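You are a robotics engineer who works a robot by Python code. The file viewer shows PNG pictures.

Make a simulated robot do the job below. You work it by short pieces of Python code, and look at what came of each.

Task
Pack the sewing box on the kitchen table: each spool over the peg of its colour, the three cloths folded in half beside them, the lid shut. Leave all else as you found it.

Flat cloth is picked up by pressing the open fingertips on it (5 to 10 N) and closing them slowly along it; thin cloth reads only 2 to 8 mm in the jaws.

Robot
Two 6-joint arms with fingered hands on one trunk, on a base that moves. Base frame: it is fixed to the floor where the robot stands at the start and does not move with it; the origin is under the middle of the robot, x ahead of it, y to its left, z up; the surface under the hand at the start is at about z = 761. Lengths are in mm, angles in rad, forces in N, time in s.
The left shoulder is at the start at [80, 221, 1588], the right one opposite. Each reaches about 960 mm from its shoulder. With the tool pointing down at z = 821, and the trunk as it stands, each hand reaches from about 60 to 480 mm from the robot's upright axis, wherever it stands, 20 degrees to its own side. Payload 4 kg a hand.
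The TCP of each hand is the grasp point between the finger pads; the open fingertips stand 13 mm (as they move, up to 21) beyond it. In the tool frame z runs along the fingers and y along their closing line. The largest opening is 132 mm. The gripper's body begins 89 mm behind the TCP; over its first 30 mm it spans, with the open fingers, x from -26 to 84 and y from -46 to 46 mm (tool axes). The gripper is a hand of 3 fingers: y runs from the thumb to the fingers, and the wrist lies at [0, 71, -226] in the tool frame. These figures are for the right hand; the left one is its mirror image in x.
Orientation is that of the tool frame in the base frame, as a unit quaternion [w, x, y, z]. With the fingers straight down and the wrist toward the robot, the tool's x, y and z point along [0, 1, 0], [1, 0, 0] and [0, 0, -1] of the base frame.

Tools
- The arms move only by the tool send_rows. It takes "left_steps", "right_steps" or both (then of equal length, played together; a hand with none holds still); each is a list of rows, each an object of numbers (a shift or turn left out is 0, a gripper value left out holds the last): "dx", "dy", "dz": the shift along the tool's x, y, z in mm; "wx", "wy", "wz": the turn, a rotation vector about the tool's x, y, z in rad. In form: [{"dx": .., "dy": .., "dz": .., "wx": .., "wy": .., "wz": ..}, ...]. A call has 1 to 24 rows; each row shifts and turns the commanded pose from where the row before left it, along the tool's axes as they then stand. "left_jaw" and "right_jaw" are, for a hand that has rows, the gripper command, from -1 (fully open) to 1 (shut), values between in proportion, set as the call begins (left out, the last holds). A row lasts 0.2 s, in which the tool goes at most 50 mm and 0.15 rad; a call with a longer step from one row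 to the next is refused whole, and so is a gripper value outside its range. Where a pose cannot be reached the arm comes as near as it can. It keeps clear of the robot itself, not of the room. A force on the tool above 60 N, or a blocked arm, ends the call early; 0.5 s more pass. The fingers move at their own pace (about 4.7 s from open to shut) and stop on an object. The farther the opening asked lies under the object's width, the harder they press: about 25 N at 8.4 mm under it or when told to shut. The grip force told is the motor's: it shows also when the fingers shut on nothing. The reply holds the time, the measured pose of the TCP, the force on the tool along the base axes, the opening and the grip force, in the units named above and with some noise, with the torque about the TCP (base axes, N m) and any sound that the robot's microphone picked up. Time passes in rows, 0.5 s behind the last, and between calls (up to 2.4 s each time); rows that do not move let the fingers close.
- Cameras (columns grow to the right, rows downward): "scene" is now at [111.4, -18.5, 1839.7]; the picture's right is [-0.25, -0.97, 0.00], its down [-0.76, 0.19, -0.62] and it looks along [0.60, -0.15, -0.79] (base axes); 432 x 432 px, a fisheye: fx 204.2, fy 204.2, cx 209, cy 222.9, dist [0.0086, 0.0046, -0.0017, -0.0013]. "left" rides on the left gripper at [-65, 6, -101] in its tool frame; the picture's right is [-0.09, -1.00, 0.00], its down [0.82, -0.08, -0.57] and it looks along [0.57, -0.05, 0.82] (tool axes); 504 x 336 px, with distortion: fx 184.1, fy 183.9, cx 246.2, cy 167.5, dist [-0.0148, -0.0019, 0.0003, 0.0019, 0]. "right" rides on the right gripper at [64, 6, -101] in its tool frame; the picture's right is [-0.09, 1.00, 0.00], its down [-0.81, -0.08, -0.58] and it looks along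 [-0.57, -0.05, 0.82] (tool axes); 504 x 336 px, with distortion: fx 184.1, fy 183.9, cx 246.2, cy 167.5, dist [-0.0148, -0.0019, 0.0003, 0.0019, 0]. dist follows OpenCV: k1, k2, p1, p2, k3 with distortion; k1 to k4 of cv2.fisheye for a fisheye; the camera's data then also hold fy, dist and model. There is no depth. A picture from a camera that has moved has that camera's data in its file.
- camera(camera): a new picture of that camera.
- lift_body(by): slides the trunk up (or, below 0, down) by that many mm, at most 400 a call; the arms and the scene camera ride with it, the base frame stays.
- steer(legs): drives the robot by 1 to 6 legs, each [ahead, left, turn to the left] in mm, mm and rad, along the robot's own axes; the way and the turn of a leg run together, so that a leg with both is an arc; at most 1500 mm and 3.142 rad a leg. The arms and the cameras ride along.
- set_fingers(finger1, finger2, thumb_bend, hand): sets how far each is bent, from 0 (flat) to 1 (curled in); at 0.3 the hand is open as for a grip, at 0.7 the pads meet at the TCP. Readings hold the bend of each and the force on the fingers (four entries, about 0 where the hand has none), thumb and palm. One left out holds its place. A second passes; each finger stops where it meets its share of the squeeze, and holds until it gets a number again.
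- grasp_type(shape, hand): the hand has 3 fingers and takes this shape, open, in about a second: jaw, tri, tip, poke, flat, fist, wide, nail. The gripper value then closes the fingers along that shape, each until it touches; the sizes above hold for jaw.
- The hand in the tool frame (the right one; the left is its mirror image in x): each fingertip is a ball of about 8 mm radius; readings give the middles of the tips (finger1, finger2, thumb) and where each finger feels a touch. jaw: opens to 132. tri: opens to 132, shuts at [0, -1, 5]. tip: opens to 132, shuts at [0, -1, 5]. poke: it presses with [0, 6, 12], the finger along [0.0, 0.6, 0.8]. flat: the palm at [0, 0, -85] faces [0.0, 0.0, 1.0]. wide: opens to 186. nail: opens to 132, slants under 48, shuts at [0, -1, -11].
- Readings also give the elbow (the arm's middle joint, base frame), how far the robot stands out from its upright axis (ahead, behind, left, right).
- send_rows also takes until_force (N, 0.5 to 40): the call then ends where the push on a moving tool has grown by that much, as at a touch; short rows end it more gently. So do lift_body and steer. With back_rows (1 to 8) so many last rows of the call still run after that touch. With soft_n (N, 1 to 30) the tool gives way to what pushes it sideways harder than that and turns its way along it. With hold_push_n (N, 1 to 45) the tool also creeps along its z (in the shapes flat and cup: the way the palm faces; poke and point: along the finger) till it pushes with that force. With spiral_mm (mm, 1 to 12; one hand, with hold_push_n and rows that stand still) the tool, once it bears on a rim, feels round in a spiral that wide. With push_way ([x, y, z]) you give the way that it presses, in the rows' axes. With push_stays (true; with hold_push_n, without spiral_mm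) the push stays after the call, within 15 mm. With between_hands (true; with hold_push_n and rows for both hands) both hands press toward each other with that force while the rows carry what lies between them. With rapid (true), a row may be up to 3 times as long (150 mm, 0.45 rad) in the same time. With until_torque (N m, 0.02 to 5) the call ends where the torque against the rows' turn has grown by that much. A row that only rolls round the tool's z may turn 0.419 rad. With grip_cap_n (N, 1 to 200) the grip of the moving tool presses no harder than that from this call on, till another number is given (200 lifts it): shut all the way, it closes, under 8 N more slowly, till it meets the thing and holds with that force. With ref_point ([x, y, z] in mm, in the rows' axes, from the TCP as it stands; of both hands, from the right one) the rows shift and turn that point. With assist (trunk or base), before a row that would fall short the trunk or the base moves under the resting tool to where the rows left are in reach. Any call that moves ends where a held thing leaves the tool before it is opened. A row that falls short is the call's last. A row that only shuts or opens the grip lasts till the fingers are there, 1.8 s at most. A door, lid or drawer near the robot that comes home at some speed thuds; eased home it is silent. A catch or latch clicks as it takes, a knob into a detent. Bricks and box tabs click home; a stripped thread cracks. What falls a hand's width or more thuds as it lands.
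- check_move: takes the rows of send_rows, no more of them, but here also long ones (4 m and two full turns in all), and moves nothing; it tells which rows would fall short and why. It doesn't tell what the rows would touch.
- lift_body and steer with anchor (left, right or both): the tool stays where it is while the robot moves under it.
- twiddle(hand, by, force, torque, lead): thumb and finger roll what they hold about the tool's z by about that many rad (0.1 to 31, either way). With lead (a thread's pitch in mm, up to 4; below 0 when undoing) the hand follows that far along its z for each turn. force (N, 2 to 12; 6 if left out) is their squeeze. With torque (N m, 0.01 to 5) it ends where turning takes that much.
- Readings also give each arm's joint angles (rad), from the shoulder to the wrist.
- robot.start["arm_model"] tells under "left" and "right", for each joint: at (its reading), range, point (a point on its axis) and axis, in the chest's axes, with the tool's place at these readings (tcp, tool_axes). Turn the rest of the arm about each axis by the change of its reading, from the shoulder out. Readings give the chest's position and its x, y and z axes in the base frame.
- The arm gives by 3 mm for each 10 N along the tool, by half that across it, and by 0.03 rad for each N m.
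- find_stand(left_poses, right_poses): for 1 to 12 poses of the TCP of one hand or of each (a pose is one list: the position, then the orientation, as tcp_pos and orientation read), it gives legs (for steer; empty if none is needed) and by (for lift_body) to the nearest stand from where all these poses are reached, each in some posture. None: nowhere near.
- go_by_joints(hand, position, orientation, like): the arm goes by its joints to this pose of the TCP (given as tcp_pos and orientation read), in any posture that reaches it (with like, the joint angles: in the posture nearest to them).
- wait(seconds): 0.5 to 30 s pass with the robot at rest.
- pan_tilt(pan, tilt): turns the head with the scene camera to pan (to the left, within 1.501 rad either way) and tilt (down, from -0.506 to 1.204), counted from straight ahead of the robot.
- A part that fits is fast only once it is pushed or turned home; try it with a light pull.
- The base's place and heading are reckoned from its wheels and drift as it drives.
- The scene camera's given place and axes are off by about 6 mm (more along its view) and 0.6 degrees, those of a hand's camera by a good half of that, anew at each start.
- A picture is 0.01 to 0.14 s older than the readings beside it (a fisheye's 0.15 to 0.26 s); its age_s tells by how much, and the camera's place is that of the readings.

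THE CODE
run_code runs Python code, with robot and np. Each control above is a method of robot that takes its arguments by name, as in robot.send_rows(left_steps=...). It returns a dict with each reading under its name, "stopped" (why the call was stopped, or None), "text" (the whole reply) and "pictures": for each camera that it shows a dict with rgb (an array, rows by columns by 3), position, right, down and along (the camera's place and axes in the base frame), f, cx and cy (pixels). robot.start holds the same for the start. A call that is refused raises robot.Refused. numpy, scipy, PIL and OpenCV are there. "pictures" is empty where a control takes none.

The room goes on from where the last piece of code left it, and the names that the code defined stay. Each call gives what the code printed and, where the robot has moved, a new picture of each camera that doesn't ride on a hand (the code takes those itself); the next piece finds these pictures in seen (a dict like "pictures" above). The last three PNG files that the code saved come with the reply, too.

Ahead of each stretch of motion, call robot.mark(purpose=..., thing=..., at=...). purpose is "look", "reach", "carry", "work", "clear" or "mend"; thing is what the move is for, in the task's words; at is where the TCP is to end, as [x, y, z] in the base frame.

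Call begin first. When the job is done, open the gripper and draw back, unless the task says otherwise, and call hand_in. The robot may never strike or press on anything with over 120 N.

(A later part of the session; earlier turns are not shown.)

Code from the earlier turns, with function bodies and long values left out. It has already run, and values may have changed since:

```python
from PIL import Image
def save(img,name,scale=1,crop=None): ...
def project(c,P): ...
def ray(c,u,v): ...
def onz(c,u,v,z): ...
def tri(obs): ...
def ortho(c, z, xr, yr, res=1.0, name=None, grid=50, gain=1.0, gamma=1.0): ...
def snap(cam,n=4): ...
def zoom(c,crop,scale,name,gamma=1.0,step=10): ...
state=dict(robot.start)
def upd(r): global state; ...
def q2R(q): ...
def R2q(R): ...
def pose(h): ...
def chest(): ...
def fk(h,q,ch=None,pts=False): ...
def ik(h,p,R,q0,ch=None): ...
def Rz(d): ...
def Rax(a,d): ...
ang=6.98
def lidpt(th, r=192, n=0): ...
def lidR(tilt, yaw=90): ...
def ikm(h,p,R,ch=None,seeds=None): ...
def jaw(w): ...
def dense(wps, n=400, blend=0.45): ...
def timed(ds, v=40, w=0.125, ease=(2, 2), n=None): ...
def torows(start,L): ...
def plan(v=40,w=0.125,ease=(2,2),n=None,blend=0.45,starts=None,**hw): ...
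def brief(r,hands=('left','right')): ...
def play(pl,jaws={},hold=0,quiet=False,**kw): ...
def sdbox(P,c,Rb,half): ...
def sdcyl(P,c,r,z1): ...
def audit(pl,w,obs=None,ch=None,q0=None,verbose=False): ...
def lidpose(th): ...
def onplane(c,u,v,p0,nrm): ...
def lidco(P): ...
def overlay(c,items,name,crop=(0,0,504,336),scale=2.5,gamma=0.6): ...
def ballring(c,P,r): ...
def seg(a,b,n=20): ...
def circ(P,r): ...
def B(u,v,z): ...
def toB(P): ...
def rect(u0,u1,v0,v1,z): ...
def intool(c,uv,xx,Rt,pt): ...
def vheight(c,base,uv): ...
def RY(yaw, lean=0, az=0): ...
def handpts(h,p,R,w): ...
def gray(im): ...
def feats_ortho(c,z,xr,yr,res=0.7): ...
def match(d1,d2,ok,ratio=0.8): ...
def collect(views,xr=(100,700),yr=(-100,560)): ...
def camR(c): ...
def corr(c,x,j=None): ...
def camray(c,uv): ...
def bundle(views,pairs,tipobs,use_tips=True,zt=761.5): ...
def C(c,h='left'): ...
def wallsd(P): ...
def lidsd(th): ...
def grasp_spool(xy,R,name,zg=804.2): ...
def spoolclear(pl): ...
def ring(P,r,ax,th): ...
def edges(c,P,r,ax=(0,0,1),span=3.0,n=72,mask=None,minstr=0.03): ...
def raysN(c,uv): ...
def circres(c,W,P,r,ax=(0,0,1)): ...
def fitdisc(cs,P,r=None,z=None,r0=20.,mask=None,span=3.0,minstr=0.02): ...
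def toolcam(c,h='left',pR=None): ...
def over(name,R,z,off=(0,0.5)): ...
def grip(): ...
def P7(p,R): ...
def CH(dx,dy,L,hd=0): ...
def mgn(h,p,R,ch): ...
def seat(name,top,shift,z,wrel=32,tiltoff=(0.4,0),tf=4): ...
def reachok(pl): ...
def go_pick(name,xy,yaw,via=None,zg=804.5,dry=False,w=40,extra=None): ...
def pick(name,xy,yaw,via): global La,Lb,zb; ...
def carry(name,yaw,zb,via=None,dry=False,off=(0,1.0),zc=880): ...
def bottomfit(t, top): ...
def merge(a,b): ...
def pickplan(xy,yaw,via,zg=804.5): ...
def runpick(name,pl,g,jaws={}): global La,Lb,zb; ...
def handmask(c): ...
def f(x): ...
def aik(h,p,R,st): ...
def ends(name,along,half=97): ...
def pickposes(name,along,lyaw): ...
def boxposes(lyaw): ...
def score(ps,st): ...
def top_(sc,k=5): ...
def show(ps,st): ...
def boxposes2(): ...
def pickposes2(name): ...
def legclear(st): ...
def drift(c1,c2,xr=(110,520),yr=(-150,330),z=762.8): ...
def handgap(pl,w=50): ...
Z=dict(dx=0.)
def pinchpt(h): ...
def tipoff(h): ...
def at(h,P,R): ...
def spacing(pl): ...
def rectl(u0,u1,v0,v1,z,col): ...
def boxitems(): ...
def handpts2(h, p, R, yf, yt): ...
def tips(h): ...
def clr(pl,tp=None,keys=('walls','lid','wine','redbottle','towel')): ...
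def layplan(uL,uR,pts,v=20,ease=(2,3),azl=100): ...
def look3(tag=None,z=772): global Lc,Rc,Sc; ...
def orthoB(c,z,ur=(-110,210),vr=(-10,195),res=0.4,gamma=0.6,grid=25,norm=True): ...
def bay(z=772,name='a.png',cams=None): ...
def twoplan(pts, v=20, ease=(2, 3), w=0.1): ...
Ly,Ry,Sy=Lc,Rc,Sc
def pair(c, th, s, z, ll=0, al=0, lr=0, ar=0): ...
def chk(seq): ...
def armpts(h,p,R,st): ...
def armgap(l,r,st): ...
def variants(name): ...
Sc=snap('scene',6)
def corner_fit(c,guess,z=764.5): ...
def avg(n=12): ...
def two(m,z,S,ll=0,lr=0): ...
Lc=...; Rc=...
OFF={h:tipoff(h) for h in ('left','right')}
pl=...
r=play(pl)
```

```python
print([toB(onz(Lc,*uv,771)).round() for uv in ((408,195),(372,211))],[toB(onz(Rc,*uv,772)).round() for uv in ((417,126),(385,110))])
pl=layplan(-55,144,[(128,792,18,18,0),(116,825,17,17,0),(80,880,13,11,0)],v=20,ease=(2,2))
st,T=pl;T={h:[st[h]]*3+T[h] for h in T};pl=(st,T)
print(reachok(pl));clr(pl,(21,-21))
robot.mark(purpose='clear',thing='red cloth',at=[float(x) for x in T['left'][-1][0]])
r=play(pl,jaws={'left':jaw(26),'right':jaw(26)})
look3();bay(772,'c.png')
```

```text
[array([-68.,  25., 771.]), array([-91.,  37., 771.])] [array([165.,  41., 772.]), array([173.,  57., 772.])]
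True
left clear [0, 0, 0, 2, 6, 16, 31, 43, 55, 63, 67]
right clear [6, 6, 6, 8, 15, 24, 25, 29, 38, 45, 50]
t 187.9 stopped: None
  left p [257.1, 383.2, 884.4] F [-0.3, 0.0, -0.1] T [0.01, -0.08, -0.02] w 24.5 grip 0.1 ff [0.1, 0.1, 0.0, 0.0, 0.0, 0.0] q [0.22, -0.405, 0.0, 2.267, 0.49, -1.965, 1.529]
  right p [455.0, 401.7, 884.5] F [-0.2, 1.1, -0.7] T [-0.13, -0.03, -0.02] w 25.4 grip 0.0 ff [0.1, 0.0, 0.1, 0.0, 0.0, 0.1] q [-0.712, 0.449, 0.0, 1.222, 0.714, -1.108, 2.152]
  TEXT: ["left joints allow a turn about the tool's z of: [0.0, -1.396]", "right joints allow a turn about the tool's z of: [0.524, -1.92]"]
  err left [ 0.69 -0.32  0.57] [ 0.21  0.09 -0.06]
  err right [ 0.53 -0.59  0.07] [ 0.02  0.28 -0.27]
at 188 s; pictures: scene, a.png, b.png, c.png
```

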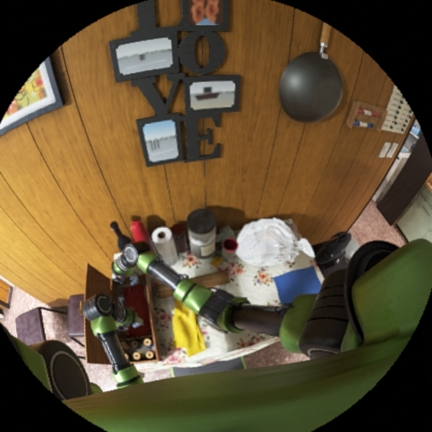

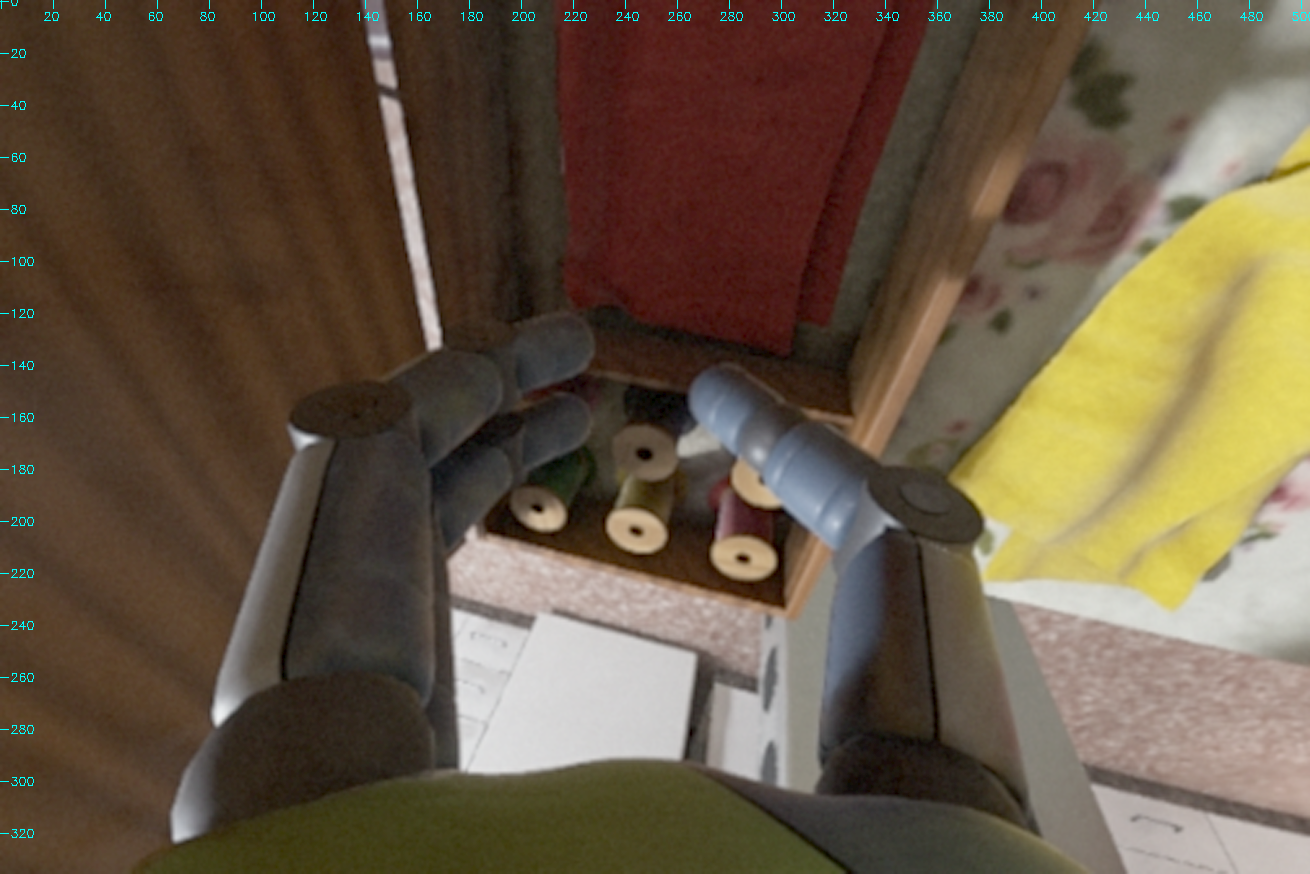

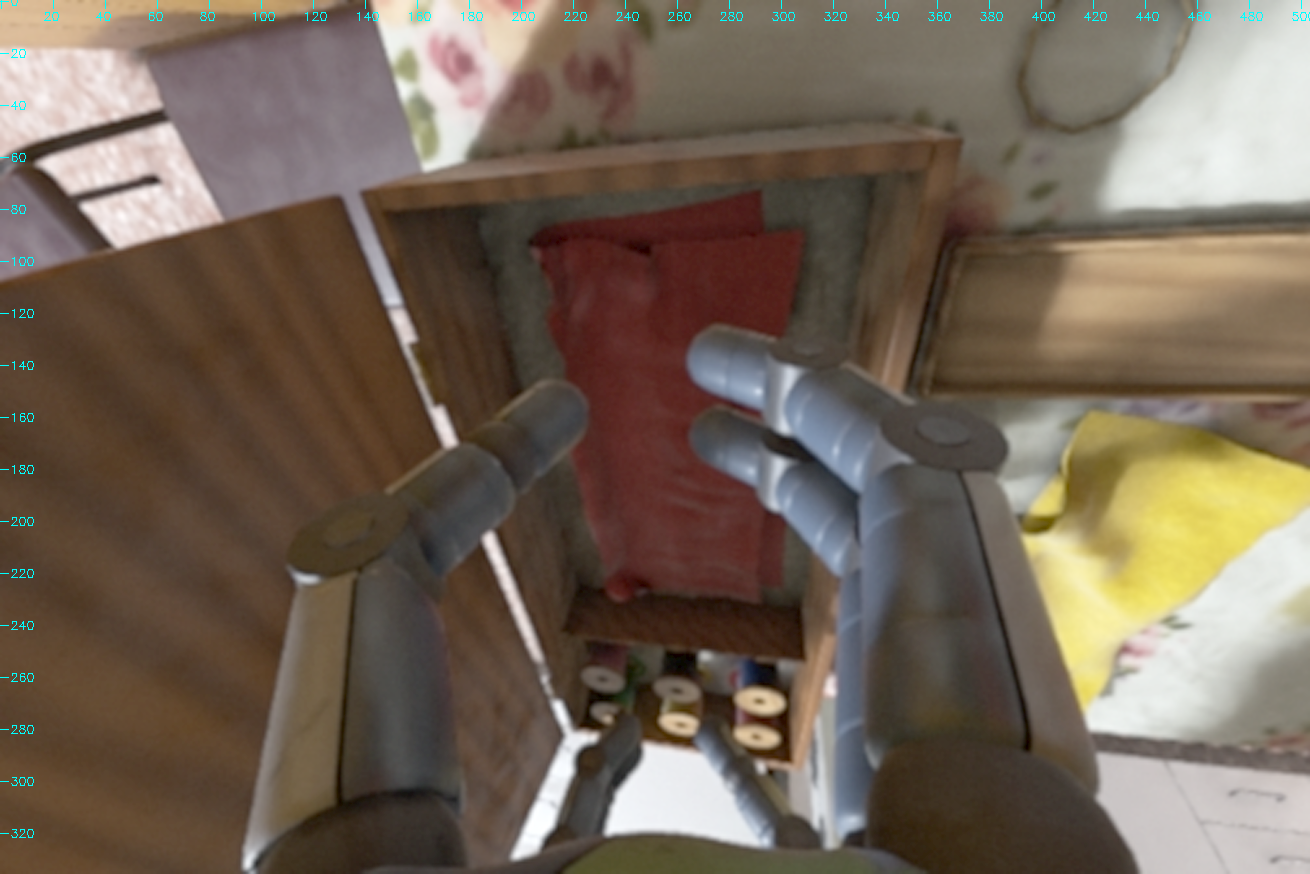

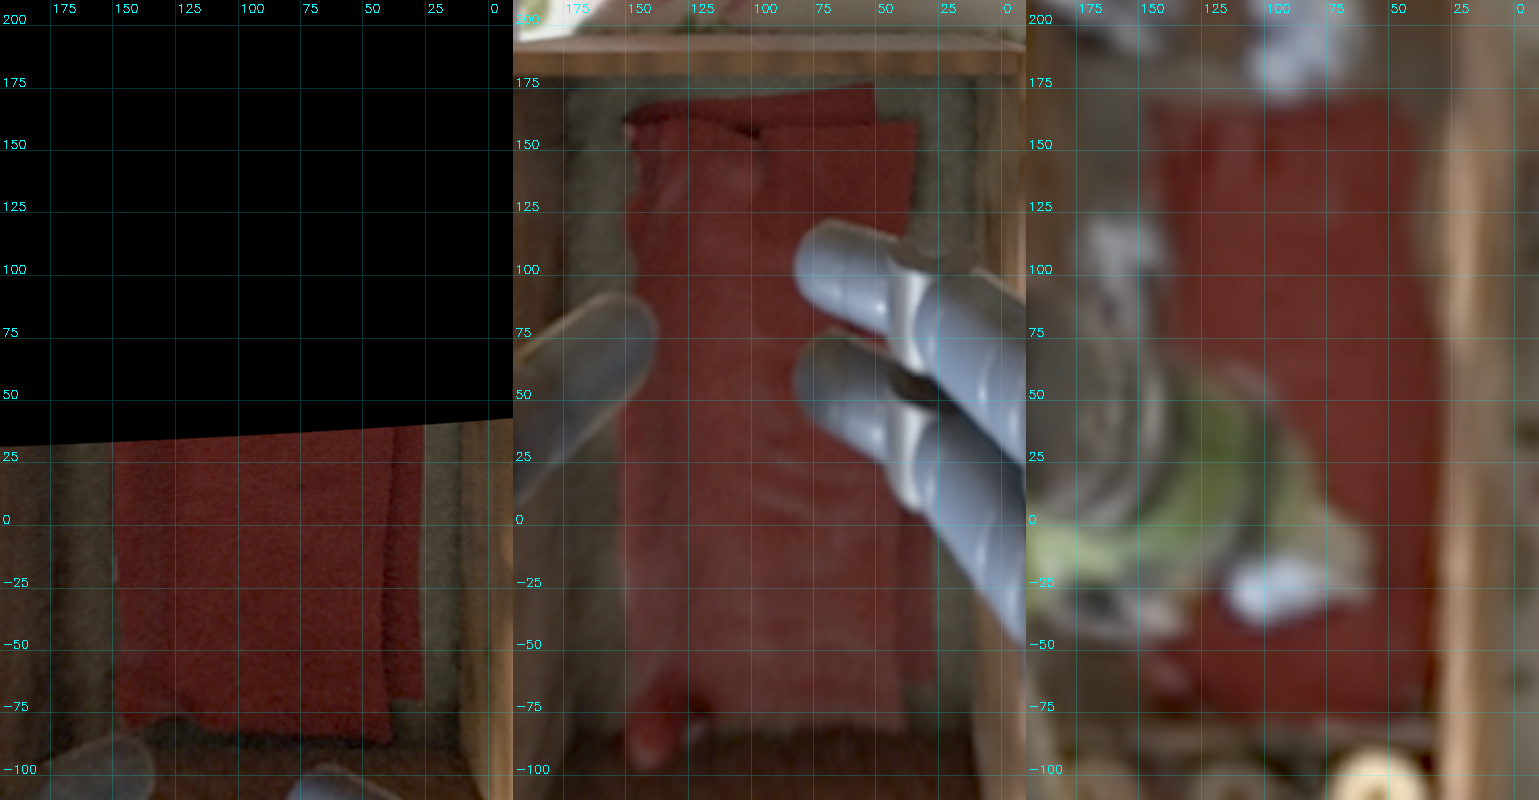

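```python
Image.fromarray(np.hstack([ortho(c,765,(100,450),(20,320),0.6,gamma=0.9,grid=25) for c in (Lc,Rc,Sc)])).save('a.png')
overlay(Rc,boxitems(),'b.png',(0,0,504,336),2.6,0.6)
overlay(Lc,boxitems(),'c.png',(0,0,504,336),2.6,0.6)
```

```text
at 188 s; pictures: a.png, b.png, c.png
```

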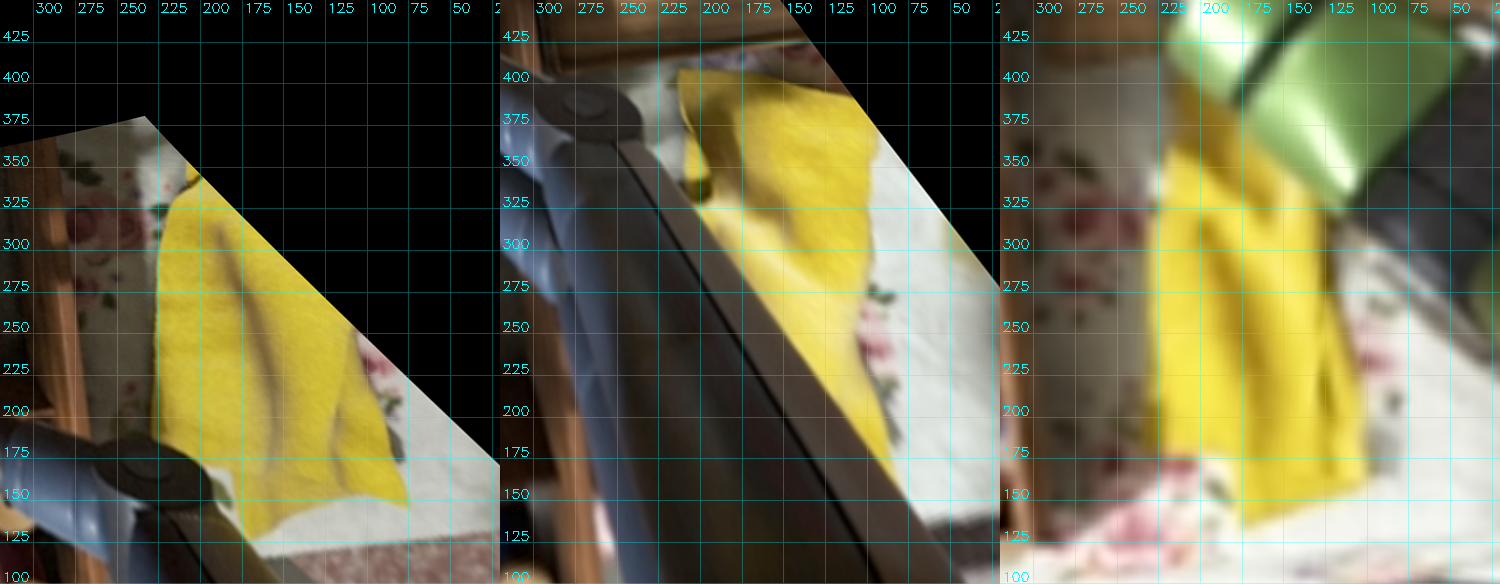

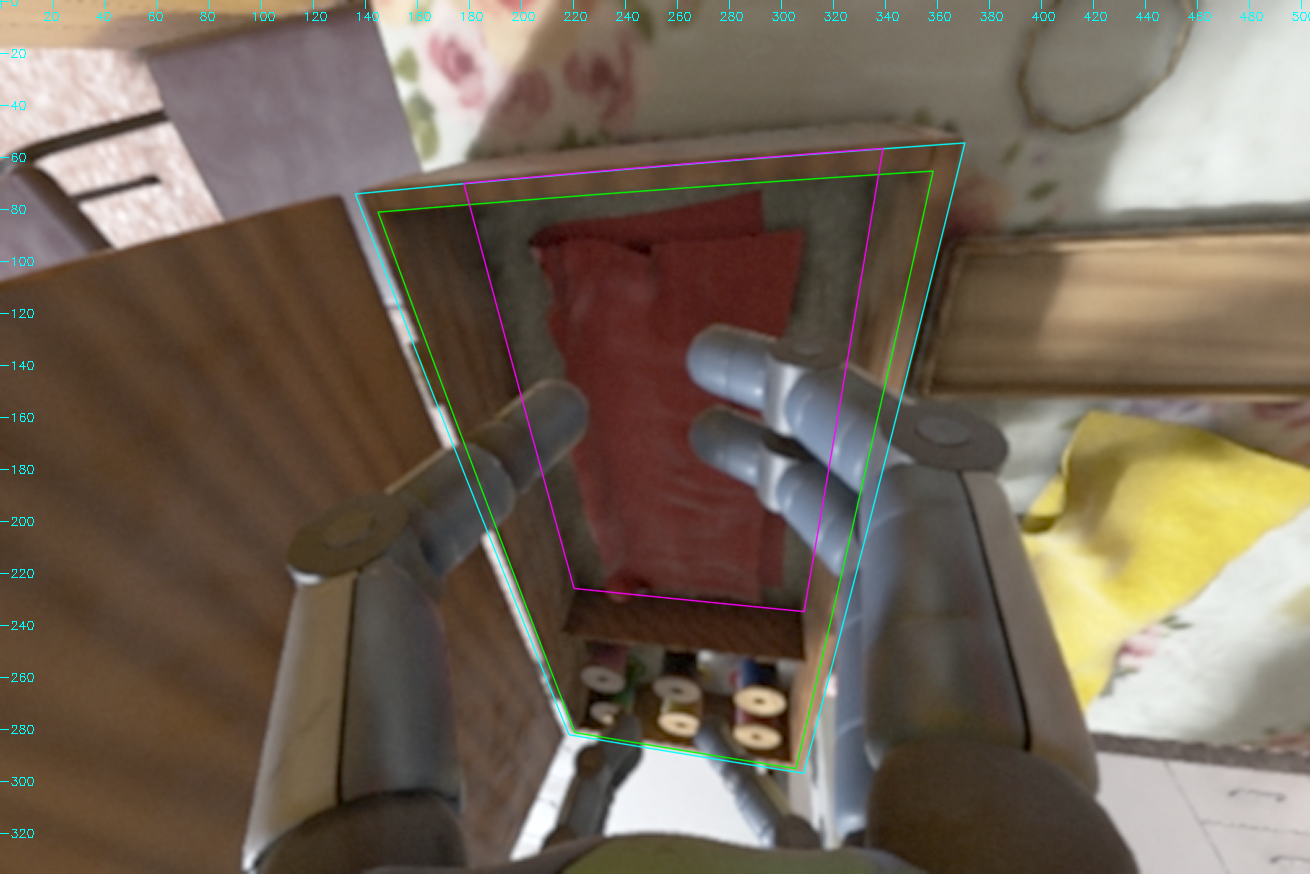

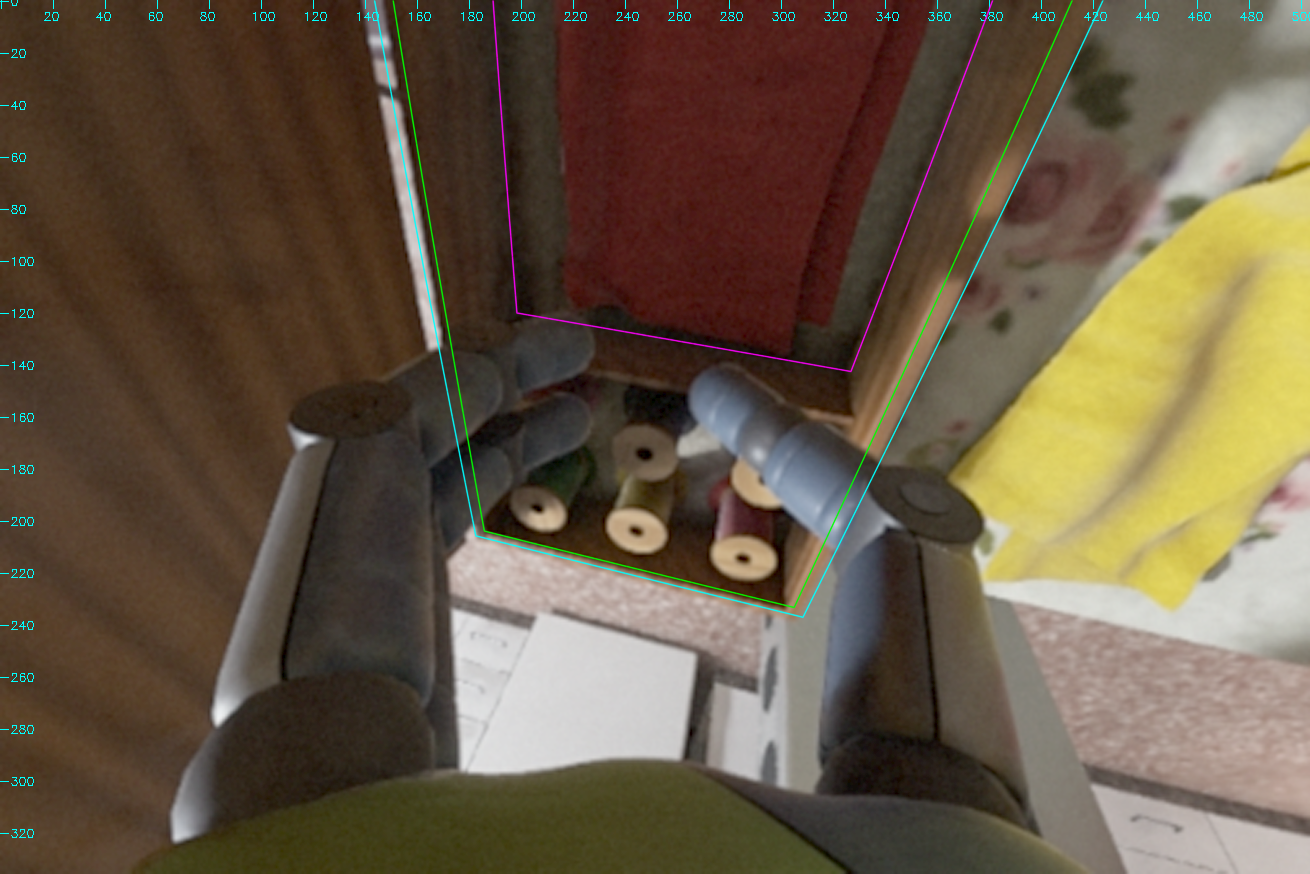

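```python
RL,RR=RY(ang+90),RY(ang-90)
pl=plan(left=[(np.array([222,255,888.]),RY(ang+90,4,ang+100)),(np.array([198,200,872.]),RL),(np.array([197,202,825.]),RL)],
        right=[(np.array([410,262,888.]),RY(ang-90,3,ang+90)),(np.array([384,192,872.]),RR),(np.array([382,190,825.]),RR)],v=34,ease=(2,3))
ok=reachok(pl);print(ok,handgap(pl,25));clr(pl)
if ok:
    robot.mark(purpose='mend',thing='yellow cloth',at=[197,204,776])
    r=play(pl)
    look3()
    Image.fromarray(np.hstack([ortho(c,766,(100,430),(60,290),0.45,gamma=0.9,grid=25) for c in (Lc,Rc)])).save('c.png')
```

```text
True [75, 74, 72, 71, 69, 68, 67, 68, 67, 67, 67]
left clear [61, 51, 42, 45, 47, 48, 56, 62, 53, 46, 44]
right clear [52, 46, 42, 49, 48, 57, 72, 88, 84, 76, 72]
t 190.7 stopped: None
  left p [197.3, 201.0, 825.6] F [0.1, -0.3, 0.5] T [0.06, 0.02, 0.01] w 24.5 grip 0.1 ff [0.0, 0.0, 0.0, 0.0, 0.0, 0.0] q [-0.503, -0.642, 0.0, 2.196, 0.635, -1.241, 1.957]
  right p [381.6, 189.2, 824.7] F [-0.4, 0.7, -0.6] T [-0.12, -0.06, 0.0] w 25.4 grip 0.0 ff [0.0, 0.0, 0.0, 0.0, 0.1, 0.1] q [-0.56, -0.042, 0.0, 1.749, 0.593, -1.33, 2.1]
  TEXT: ["left joints allow a turn about the tool's z of: [1.047, -0.698]", "right joints allow a turn about the tool's z of: [0.698, -1.047]"]
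  err left [ 0.3 -1.   0.6] [ 0.01 -0.11  0.13]
  err right [-0.4 -0.8 -0.3] [ 0.01 -0.23  0.02]
at 191 s; pictures: scene, a.png, b.png, c.png
```

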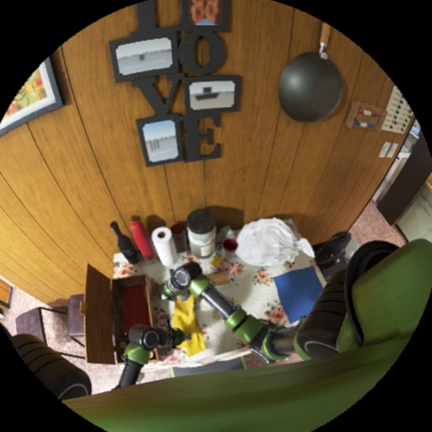

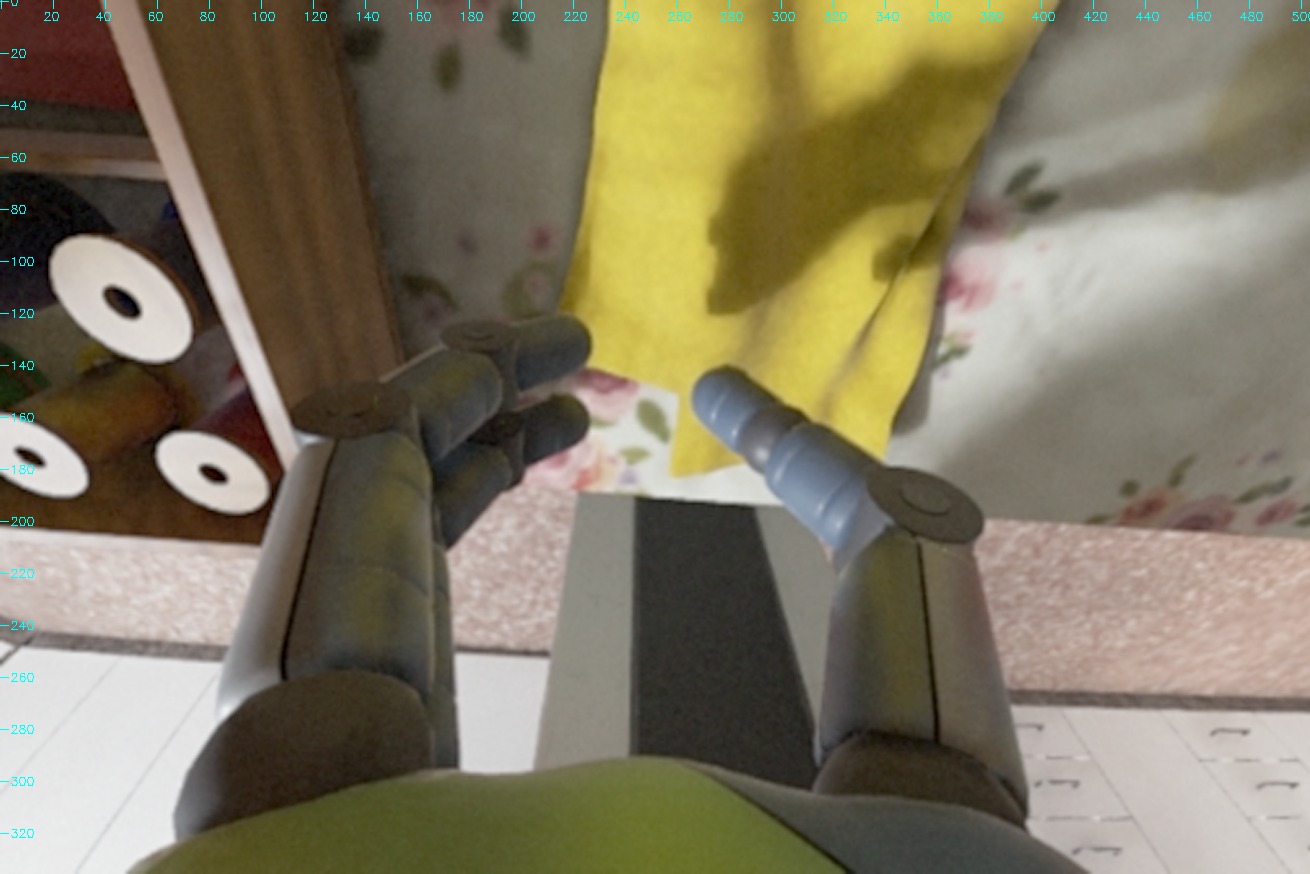

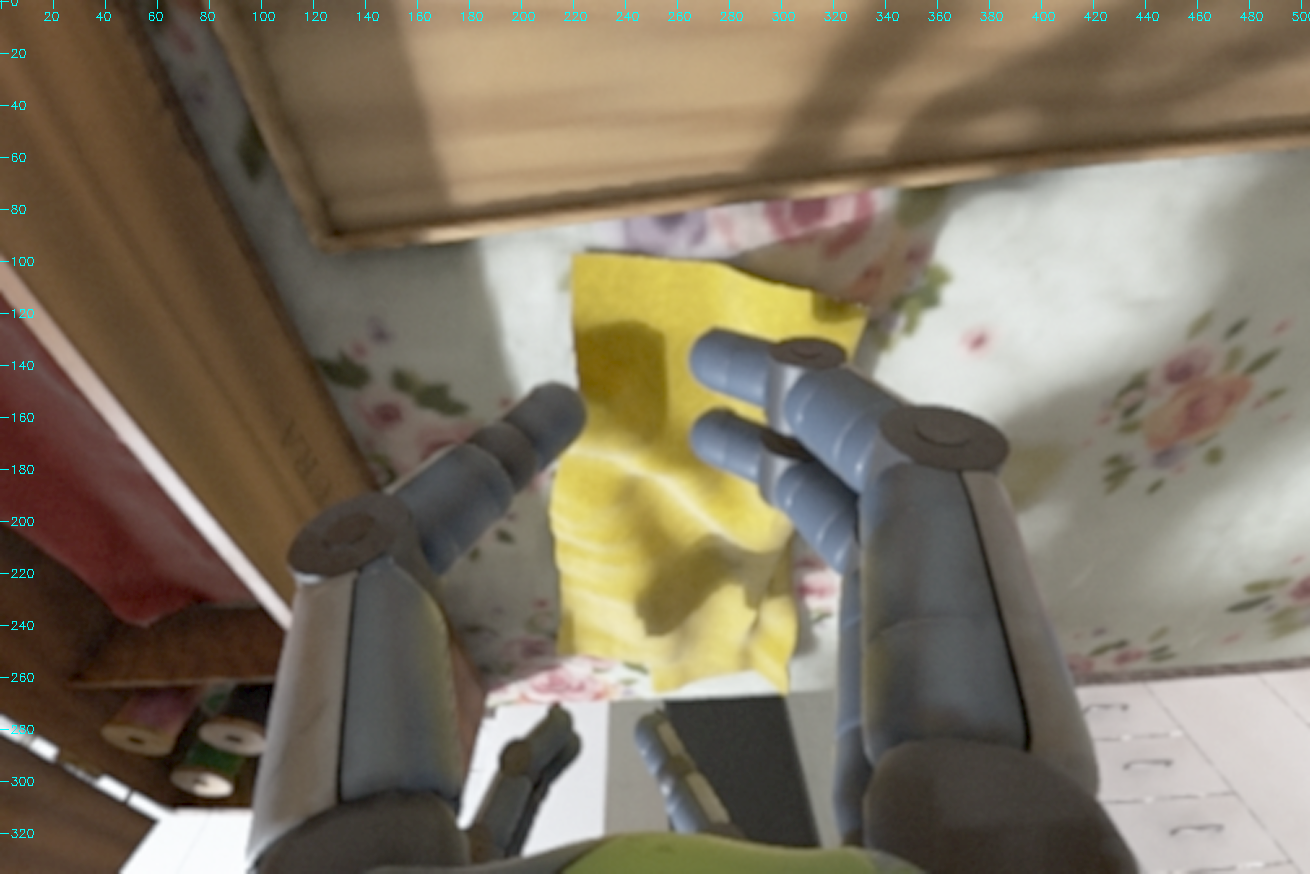

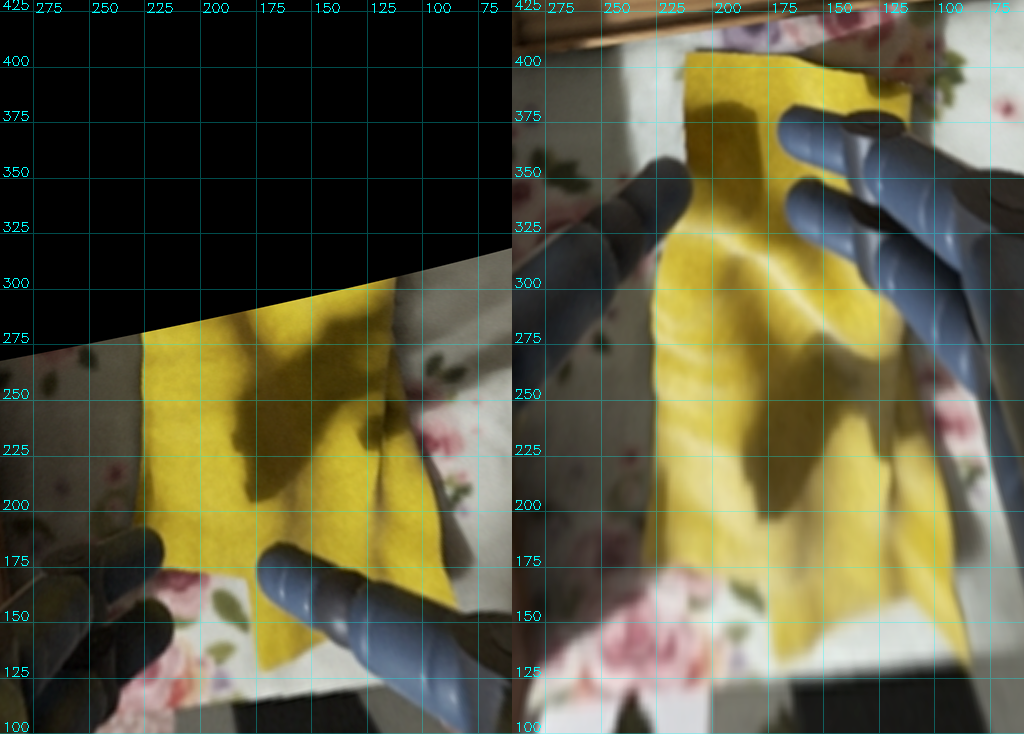

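```python
pl=plan(left=[(np.array([197,202,782.]),RL)],right=[(np.array([384,186.5,782.]),RR)],v=16,ease=(1,2))
clr(pl)
r=play(pl,quiet=True)
rows=[dict(dz=2.)]+[Z]*4
r=upd(robot.send_rows(left_steps=rows,right_steps=rows,hold_push_n=6));brief(r)
Lc=C(snap('left',3));Rc=C(snap('right',3),'right')
zoom(Lc,(0,0,504,336),2.6,'a.png',0.9,20);zoom(Rc,(0,0,504,336),2.6,'b.png',0.9,20)
```

```text
left clear [42, 38, 33, 31, 31]
right clear [70, 66, 64, 64, 64]
t 193.4 stopped: None
  left p [197.1, 201.8, 775.8] F [1.2, -0.1, 5.3] T [0.1, 0.03, 0.01] w 27.0 grip 0.1 ff [0.0, 0.1, 0.0, 0.0, 0.0, 0.0] q [-0.494, -0.616, 0.0, 2.035, 0.672, -1.138, 1.859]
  right p [384.1, 187.2, 776.5] F [-2.2, -0.7, 7.4] T [-0.23, 0.03, 0.01] w 26.4 grip 0.0 ff [0.0, 0.0, 0.0, 0.1, 0.1, 0.0] q [-0.552, -0.033, 0.0, 1.597, 0.621, -1.216, 2.007]
  TEXT: ["left joints allow a turn about the tool's z of: [1.396, -0.524]", "right joints allow a turn about the tool's z of: [0.698, -1.396]"]
at 193 s; pictures: scene, a.png, b.png
```

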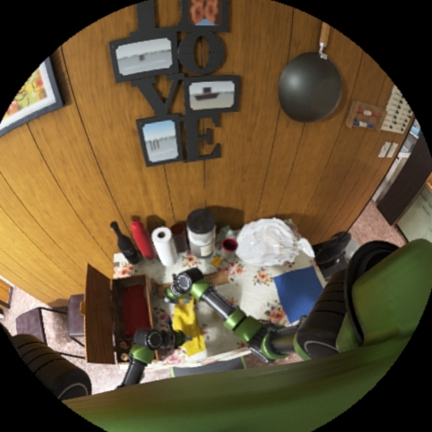

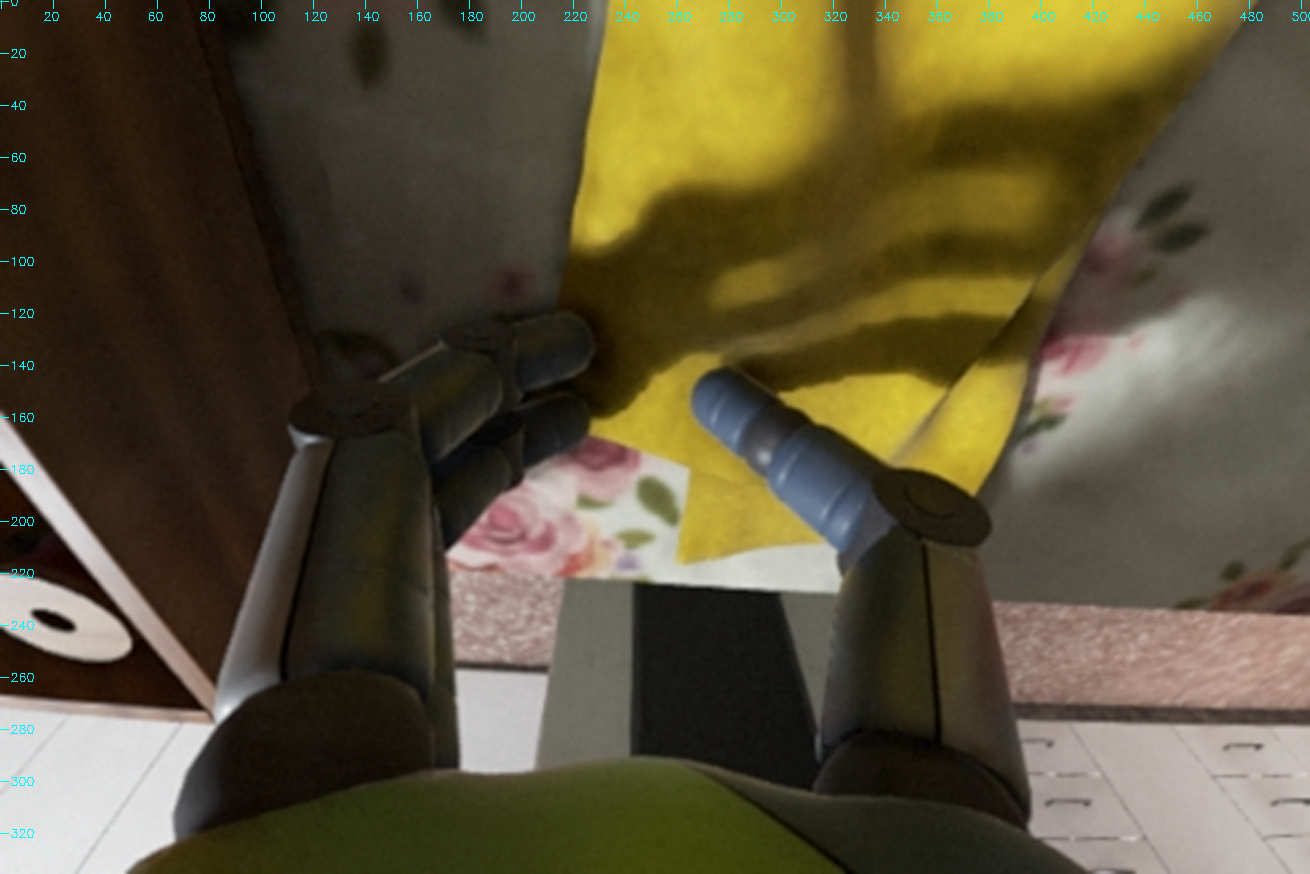

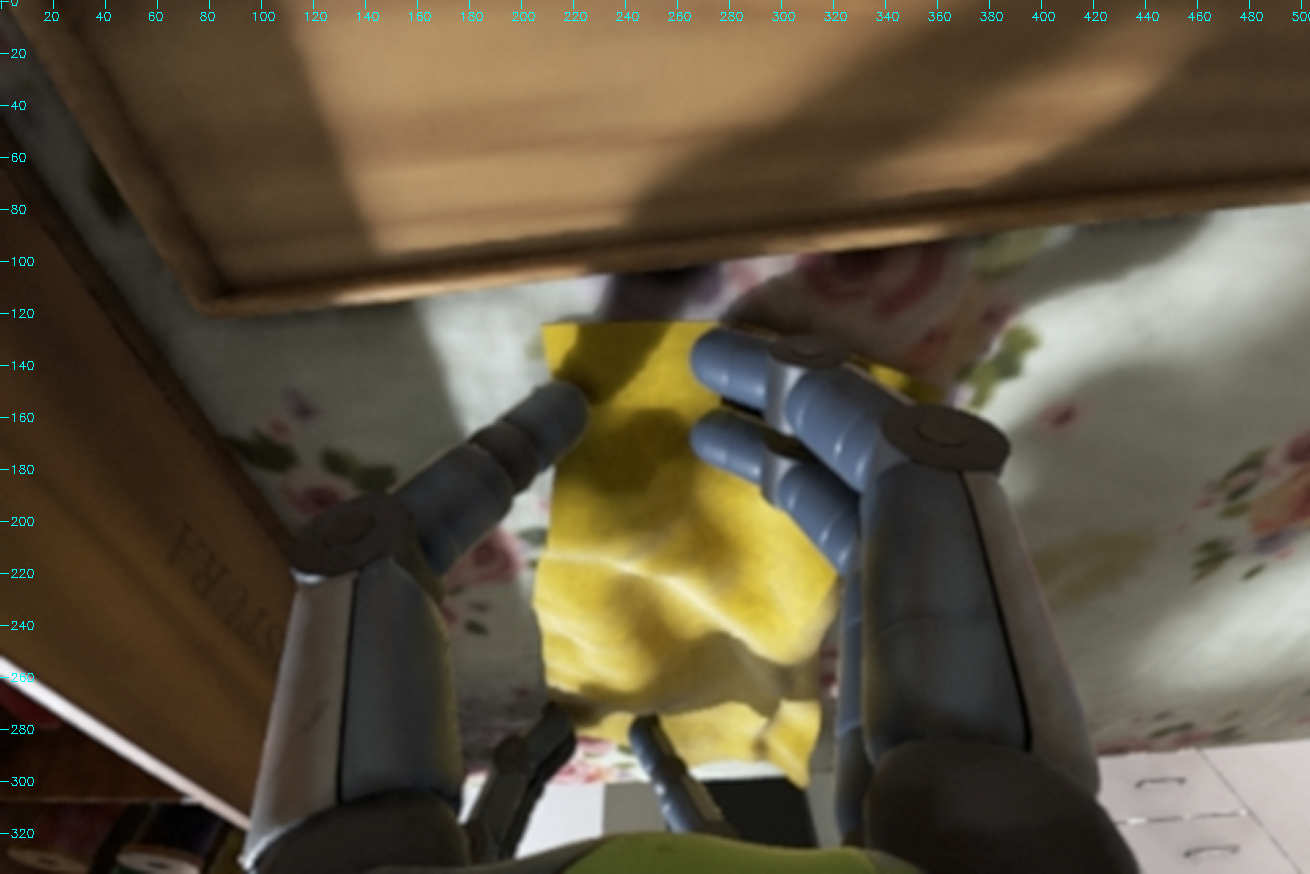

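```python
rows=[Z]*7
r=upd(robot.send_rows(left_steps=rows,right_steps=rows,left_jaw=1,right_jaw=1,hold_push_n=6.5));brief(r);print(state['left_fingertips'],state['right_fingertips'])
Lc=C(snap('left',3));Rc=C(snap('right',3),'right')
zoom(Lc,(0,0,504,336),2.6,'a.png',0.9,20);zoom(Rc,(0,0,504,336),2.6,'b.png',0.9,20)
OFF={h:tipoff(h) for h in ('left','right')}
PL,PR=pinchpt('left'),pinchpt('right');print(PL,PR,np.linalg.norm(PL-PR))
```

```text
t 196.9 stopped: None
  left p [197.0, 201.3, 775.1] F [0.8, -0.1, 6.1] T [0.04, 0.03, 0.0] w 0.0 grip 24.8 ff [0.1, 0.1, 0.0, 0.1, 0.0, 0.0] q [-0.497, -0.616, 0.0, 2.035, 0.674, -1.134, 1.861]
  right p [384.3, 187.1, 776.8] F [-0.1, 0.2, 5.5] T [-0.13, -0.04, -0.01] w 0.0 grip 24.8 ff [0.0, 0.0, 0.0, 0.0, 0.0, 0.0] q [-0.548, -0.031, 0.0, 1.597, 0.625, -1.223, 2.007]
  TEXT: ["left joints allow a turn about the tool's z of: [1.396, -0.524]", "right joints allow a turn about the tool's z of: [0.698, -1.396]"]
[[-12.7, 2.0, 3.3], [11.9, 2.3, 3.9], [0.0, -7.0, 3.7]] [[12.0, 5.7, 5.7], [-11.9, 4.3, 4.5], [-0.2, -5.4, 4.2]]
[197.52 198.91 771.46] [384.19 187.3  772.15] 187.03270516305048
at 197 s; pictures: scene, a.png, b.png
```

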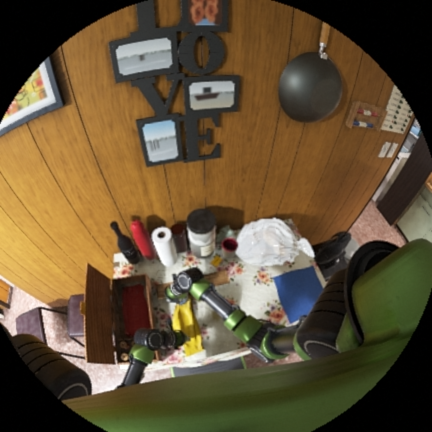

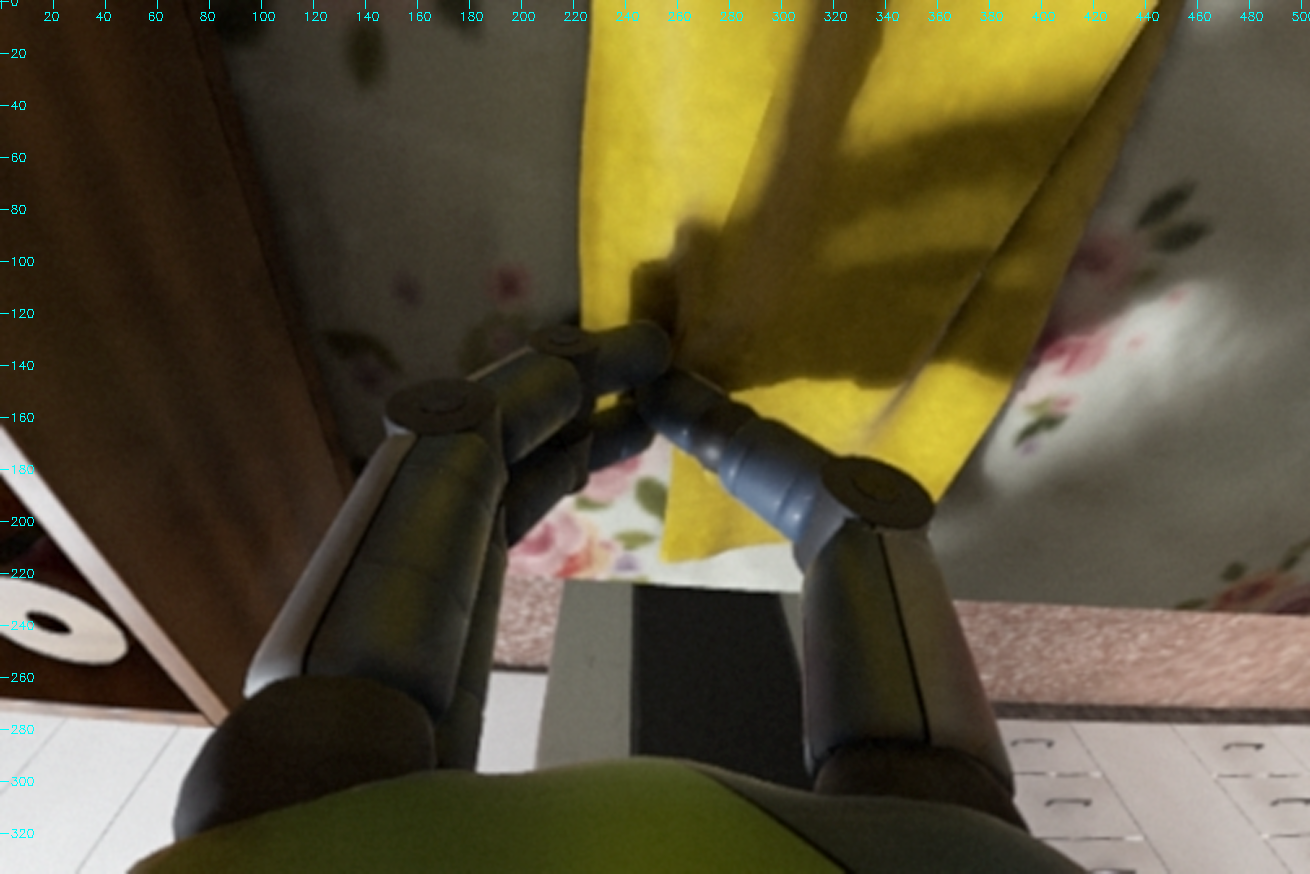

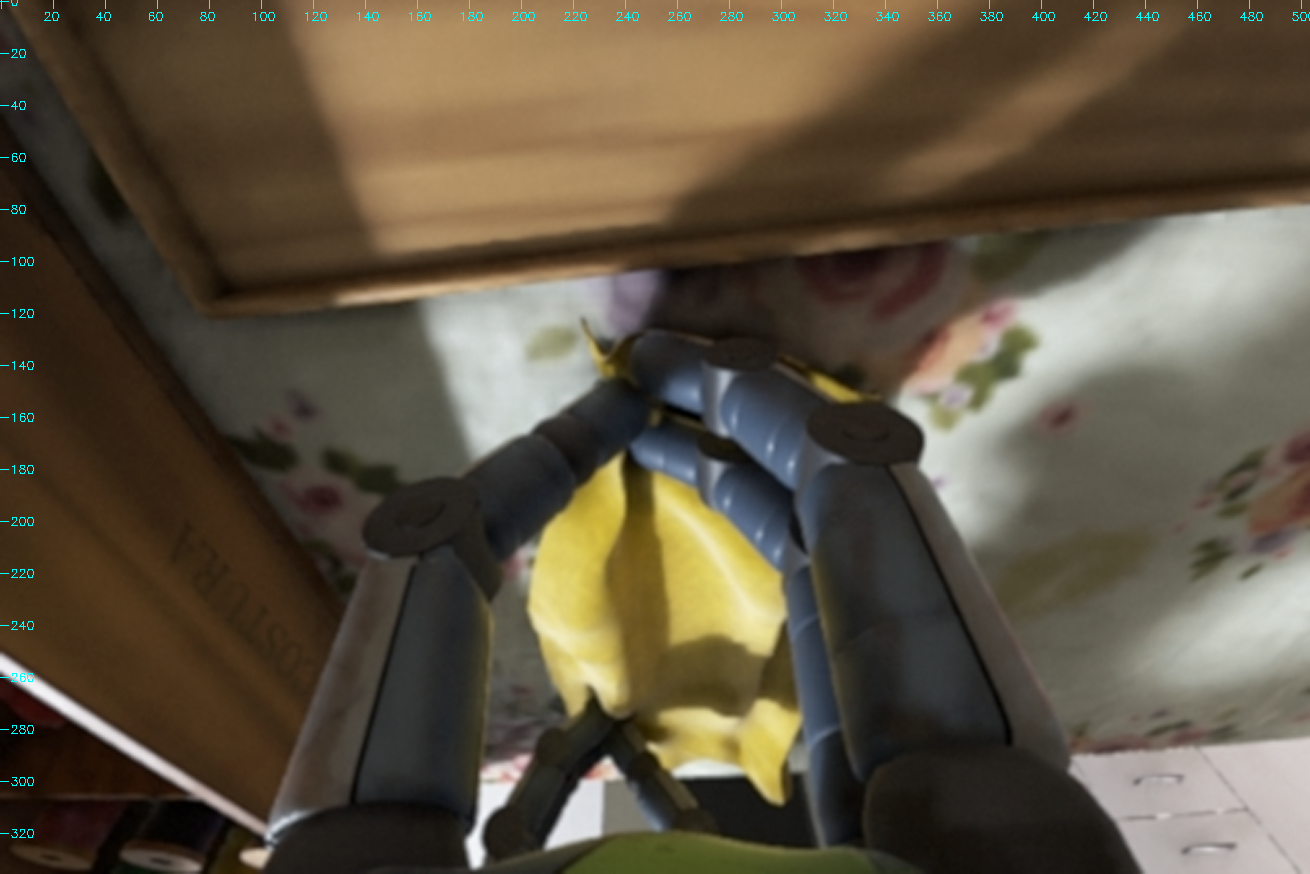

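```python
def W(l,r_,ll=0,lr=0): return at('left',l,RY(ang+90,ll,ang-90)),at('right',r_,RY(ang-90,lr,ang+90))
ws=[W((197,196,798),(385,186,798)),W((195,140,885),(388,146,885),3,3),W((198,15,860),(392,34,860),14,14),W((203,-60,800),(397,-39,800),20,20),W((208,-115,786),(402,-93,786),24,24)]
pl=plan(left=[w[0] for w in ws],right=[w[1] for w in ws],v=22,w=0.1,ease=(3,2))
ok=reachok(pl);print(ok,len(pl[1]['left']),spacing(pl));clr(pl,None,keys=('table','walls','bag'))
print([round(armgap(l,r_,(-3,98,7.3,170))) for l,r_ in zip(pl[1]['left'],pl[1]['right'])])
print([p[0].round().tolist() for p in pl[1]['left']])
```

```text
True 21 [187, 188, 189, 189, 190, 191, 192, 193, 194, 194, 194, 195, 195, 195, 195, 195, 195, 195, 195, 195, 195]
left clear [6, 16, 31, 50, 68, 85, 98, 104, 104, 101, 96, 90, 82, 72, 60, 46, 35, 25, 19, 15, 13]
right clear [7, 18, 32, 51, 69, 86, 99, 105, 105, 102, 97, 91, 83, 73, 60, 47, 35, 26, 7, -7, -15]
[66, 66, 66, 67, 68, 69, 71, 73, 75, 76, 78, 81, 78, 72, 67, 63, 60, 56, 52, 50, 50]
[[197.0, 201.0, 780.0], [197.0, 200.0, 791.0], [197.0, 194.0, 806.0], [196.0, 183.0, 825.0], [196.0, 172.0, 843.0], [195.0, 160.0, 860.0], [195.0, 143.0, 873.0], [195.0, 122.0, 879.0], [196.0, 101.0, 879.0], [196.0, 80.0, 876.0], [197.0, 59.0, 871.0], [197.0, 39.0, 865.0], [198.0, 19.0, 857.0], [199.0, 0.0, 847.0], [200.0, -17.0, 834.0], [201.0, -34.0, 821.0], [202.0, -51.0, 809.0], [204.0, -70.0, 800.0], [206.0, -91.0, 794.0], [207.0, -104.0, 790.0], [208.0, -111.0, 788.0]]
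at 197 s; pictures: scene
```

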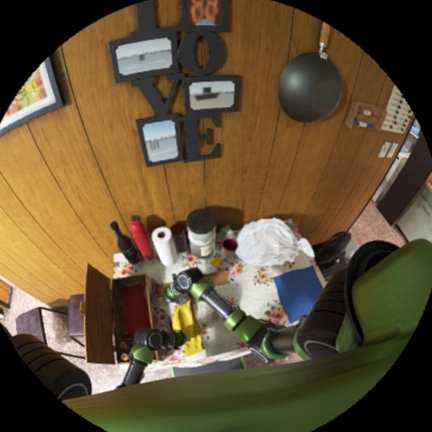

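```python
st,T=pl
robot.mark(purpose='mend',thing='yellow cloth',at=[206,-105,788])
r=play((st,{h:T[h][:9] for h in T}))
Lc=C(snap('left',3));Rc=C(snap('right',3),'right')
zoom(Lc,(0,0,504,336),2.6,'a.png',0.9,20);zoom(Rc,(0,0,504,336),2.6,'b.png',0.9,20)
```

```text
t 199.9 stopped: None
  left p [196.4, 102.9, 876.4] F [1.7, -0.1, 0.1] T [0.04, 0.1, 0.01] w 0.0 grip 24.9 ff [0.0, 0.0, 0.0, 0.0, 0.1, 0.0] q [-0.878, -0.538, 0.0, 2.264, 0.55, -1.112, 2.36]
  right p [389.4, 107.7, 877.8] F [-1.2, 0.6, 0.6] T [-0.16, 0.01, -0.01] w 0.0 grip 25.0 ff [0.1, 0.1, 0.0, 0.0, 0.0, 0.0] q [-0.274, -0.154, 0.0, 1.986, 0.778, -1.555, 1.95]
  TEXT: ["left joints allow a turn about the tool's z of: [1.222, -0.349]", "right joints allow a turn about the tool's z of: [0.873, -0.698]"]
  err left [ 0.71  1.84 -2.78] [-0.11  0.29  0.13]
  err right [-0.02 -0.09 -2.63] [ 0.2   0.07 -0.08]
at 200 s; pictures: scene, a.png, b.png
```

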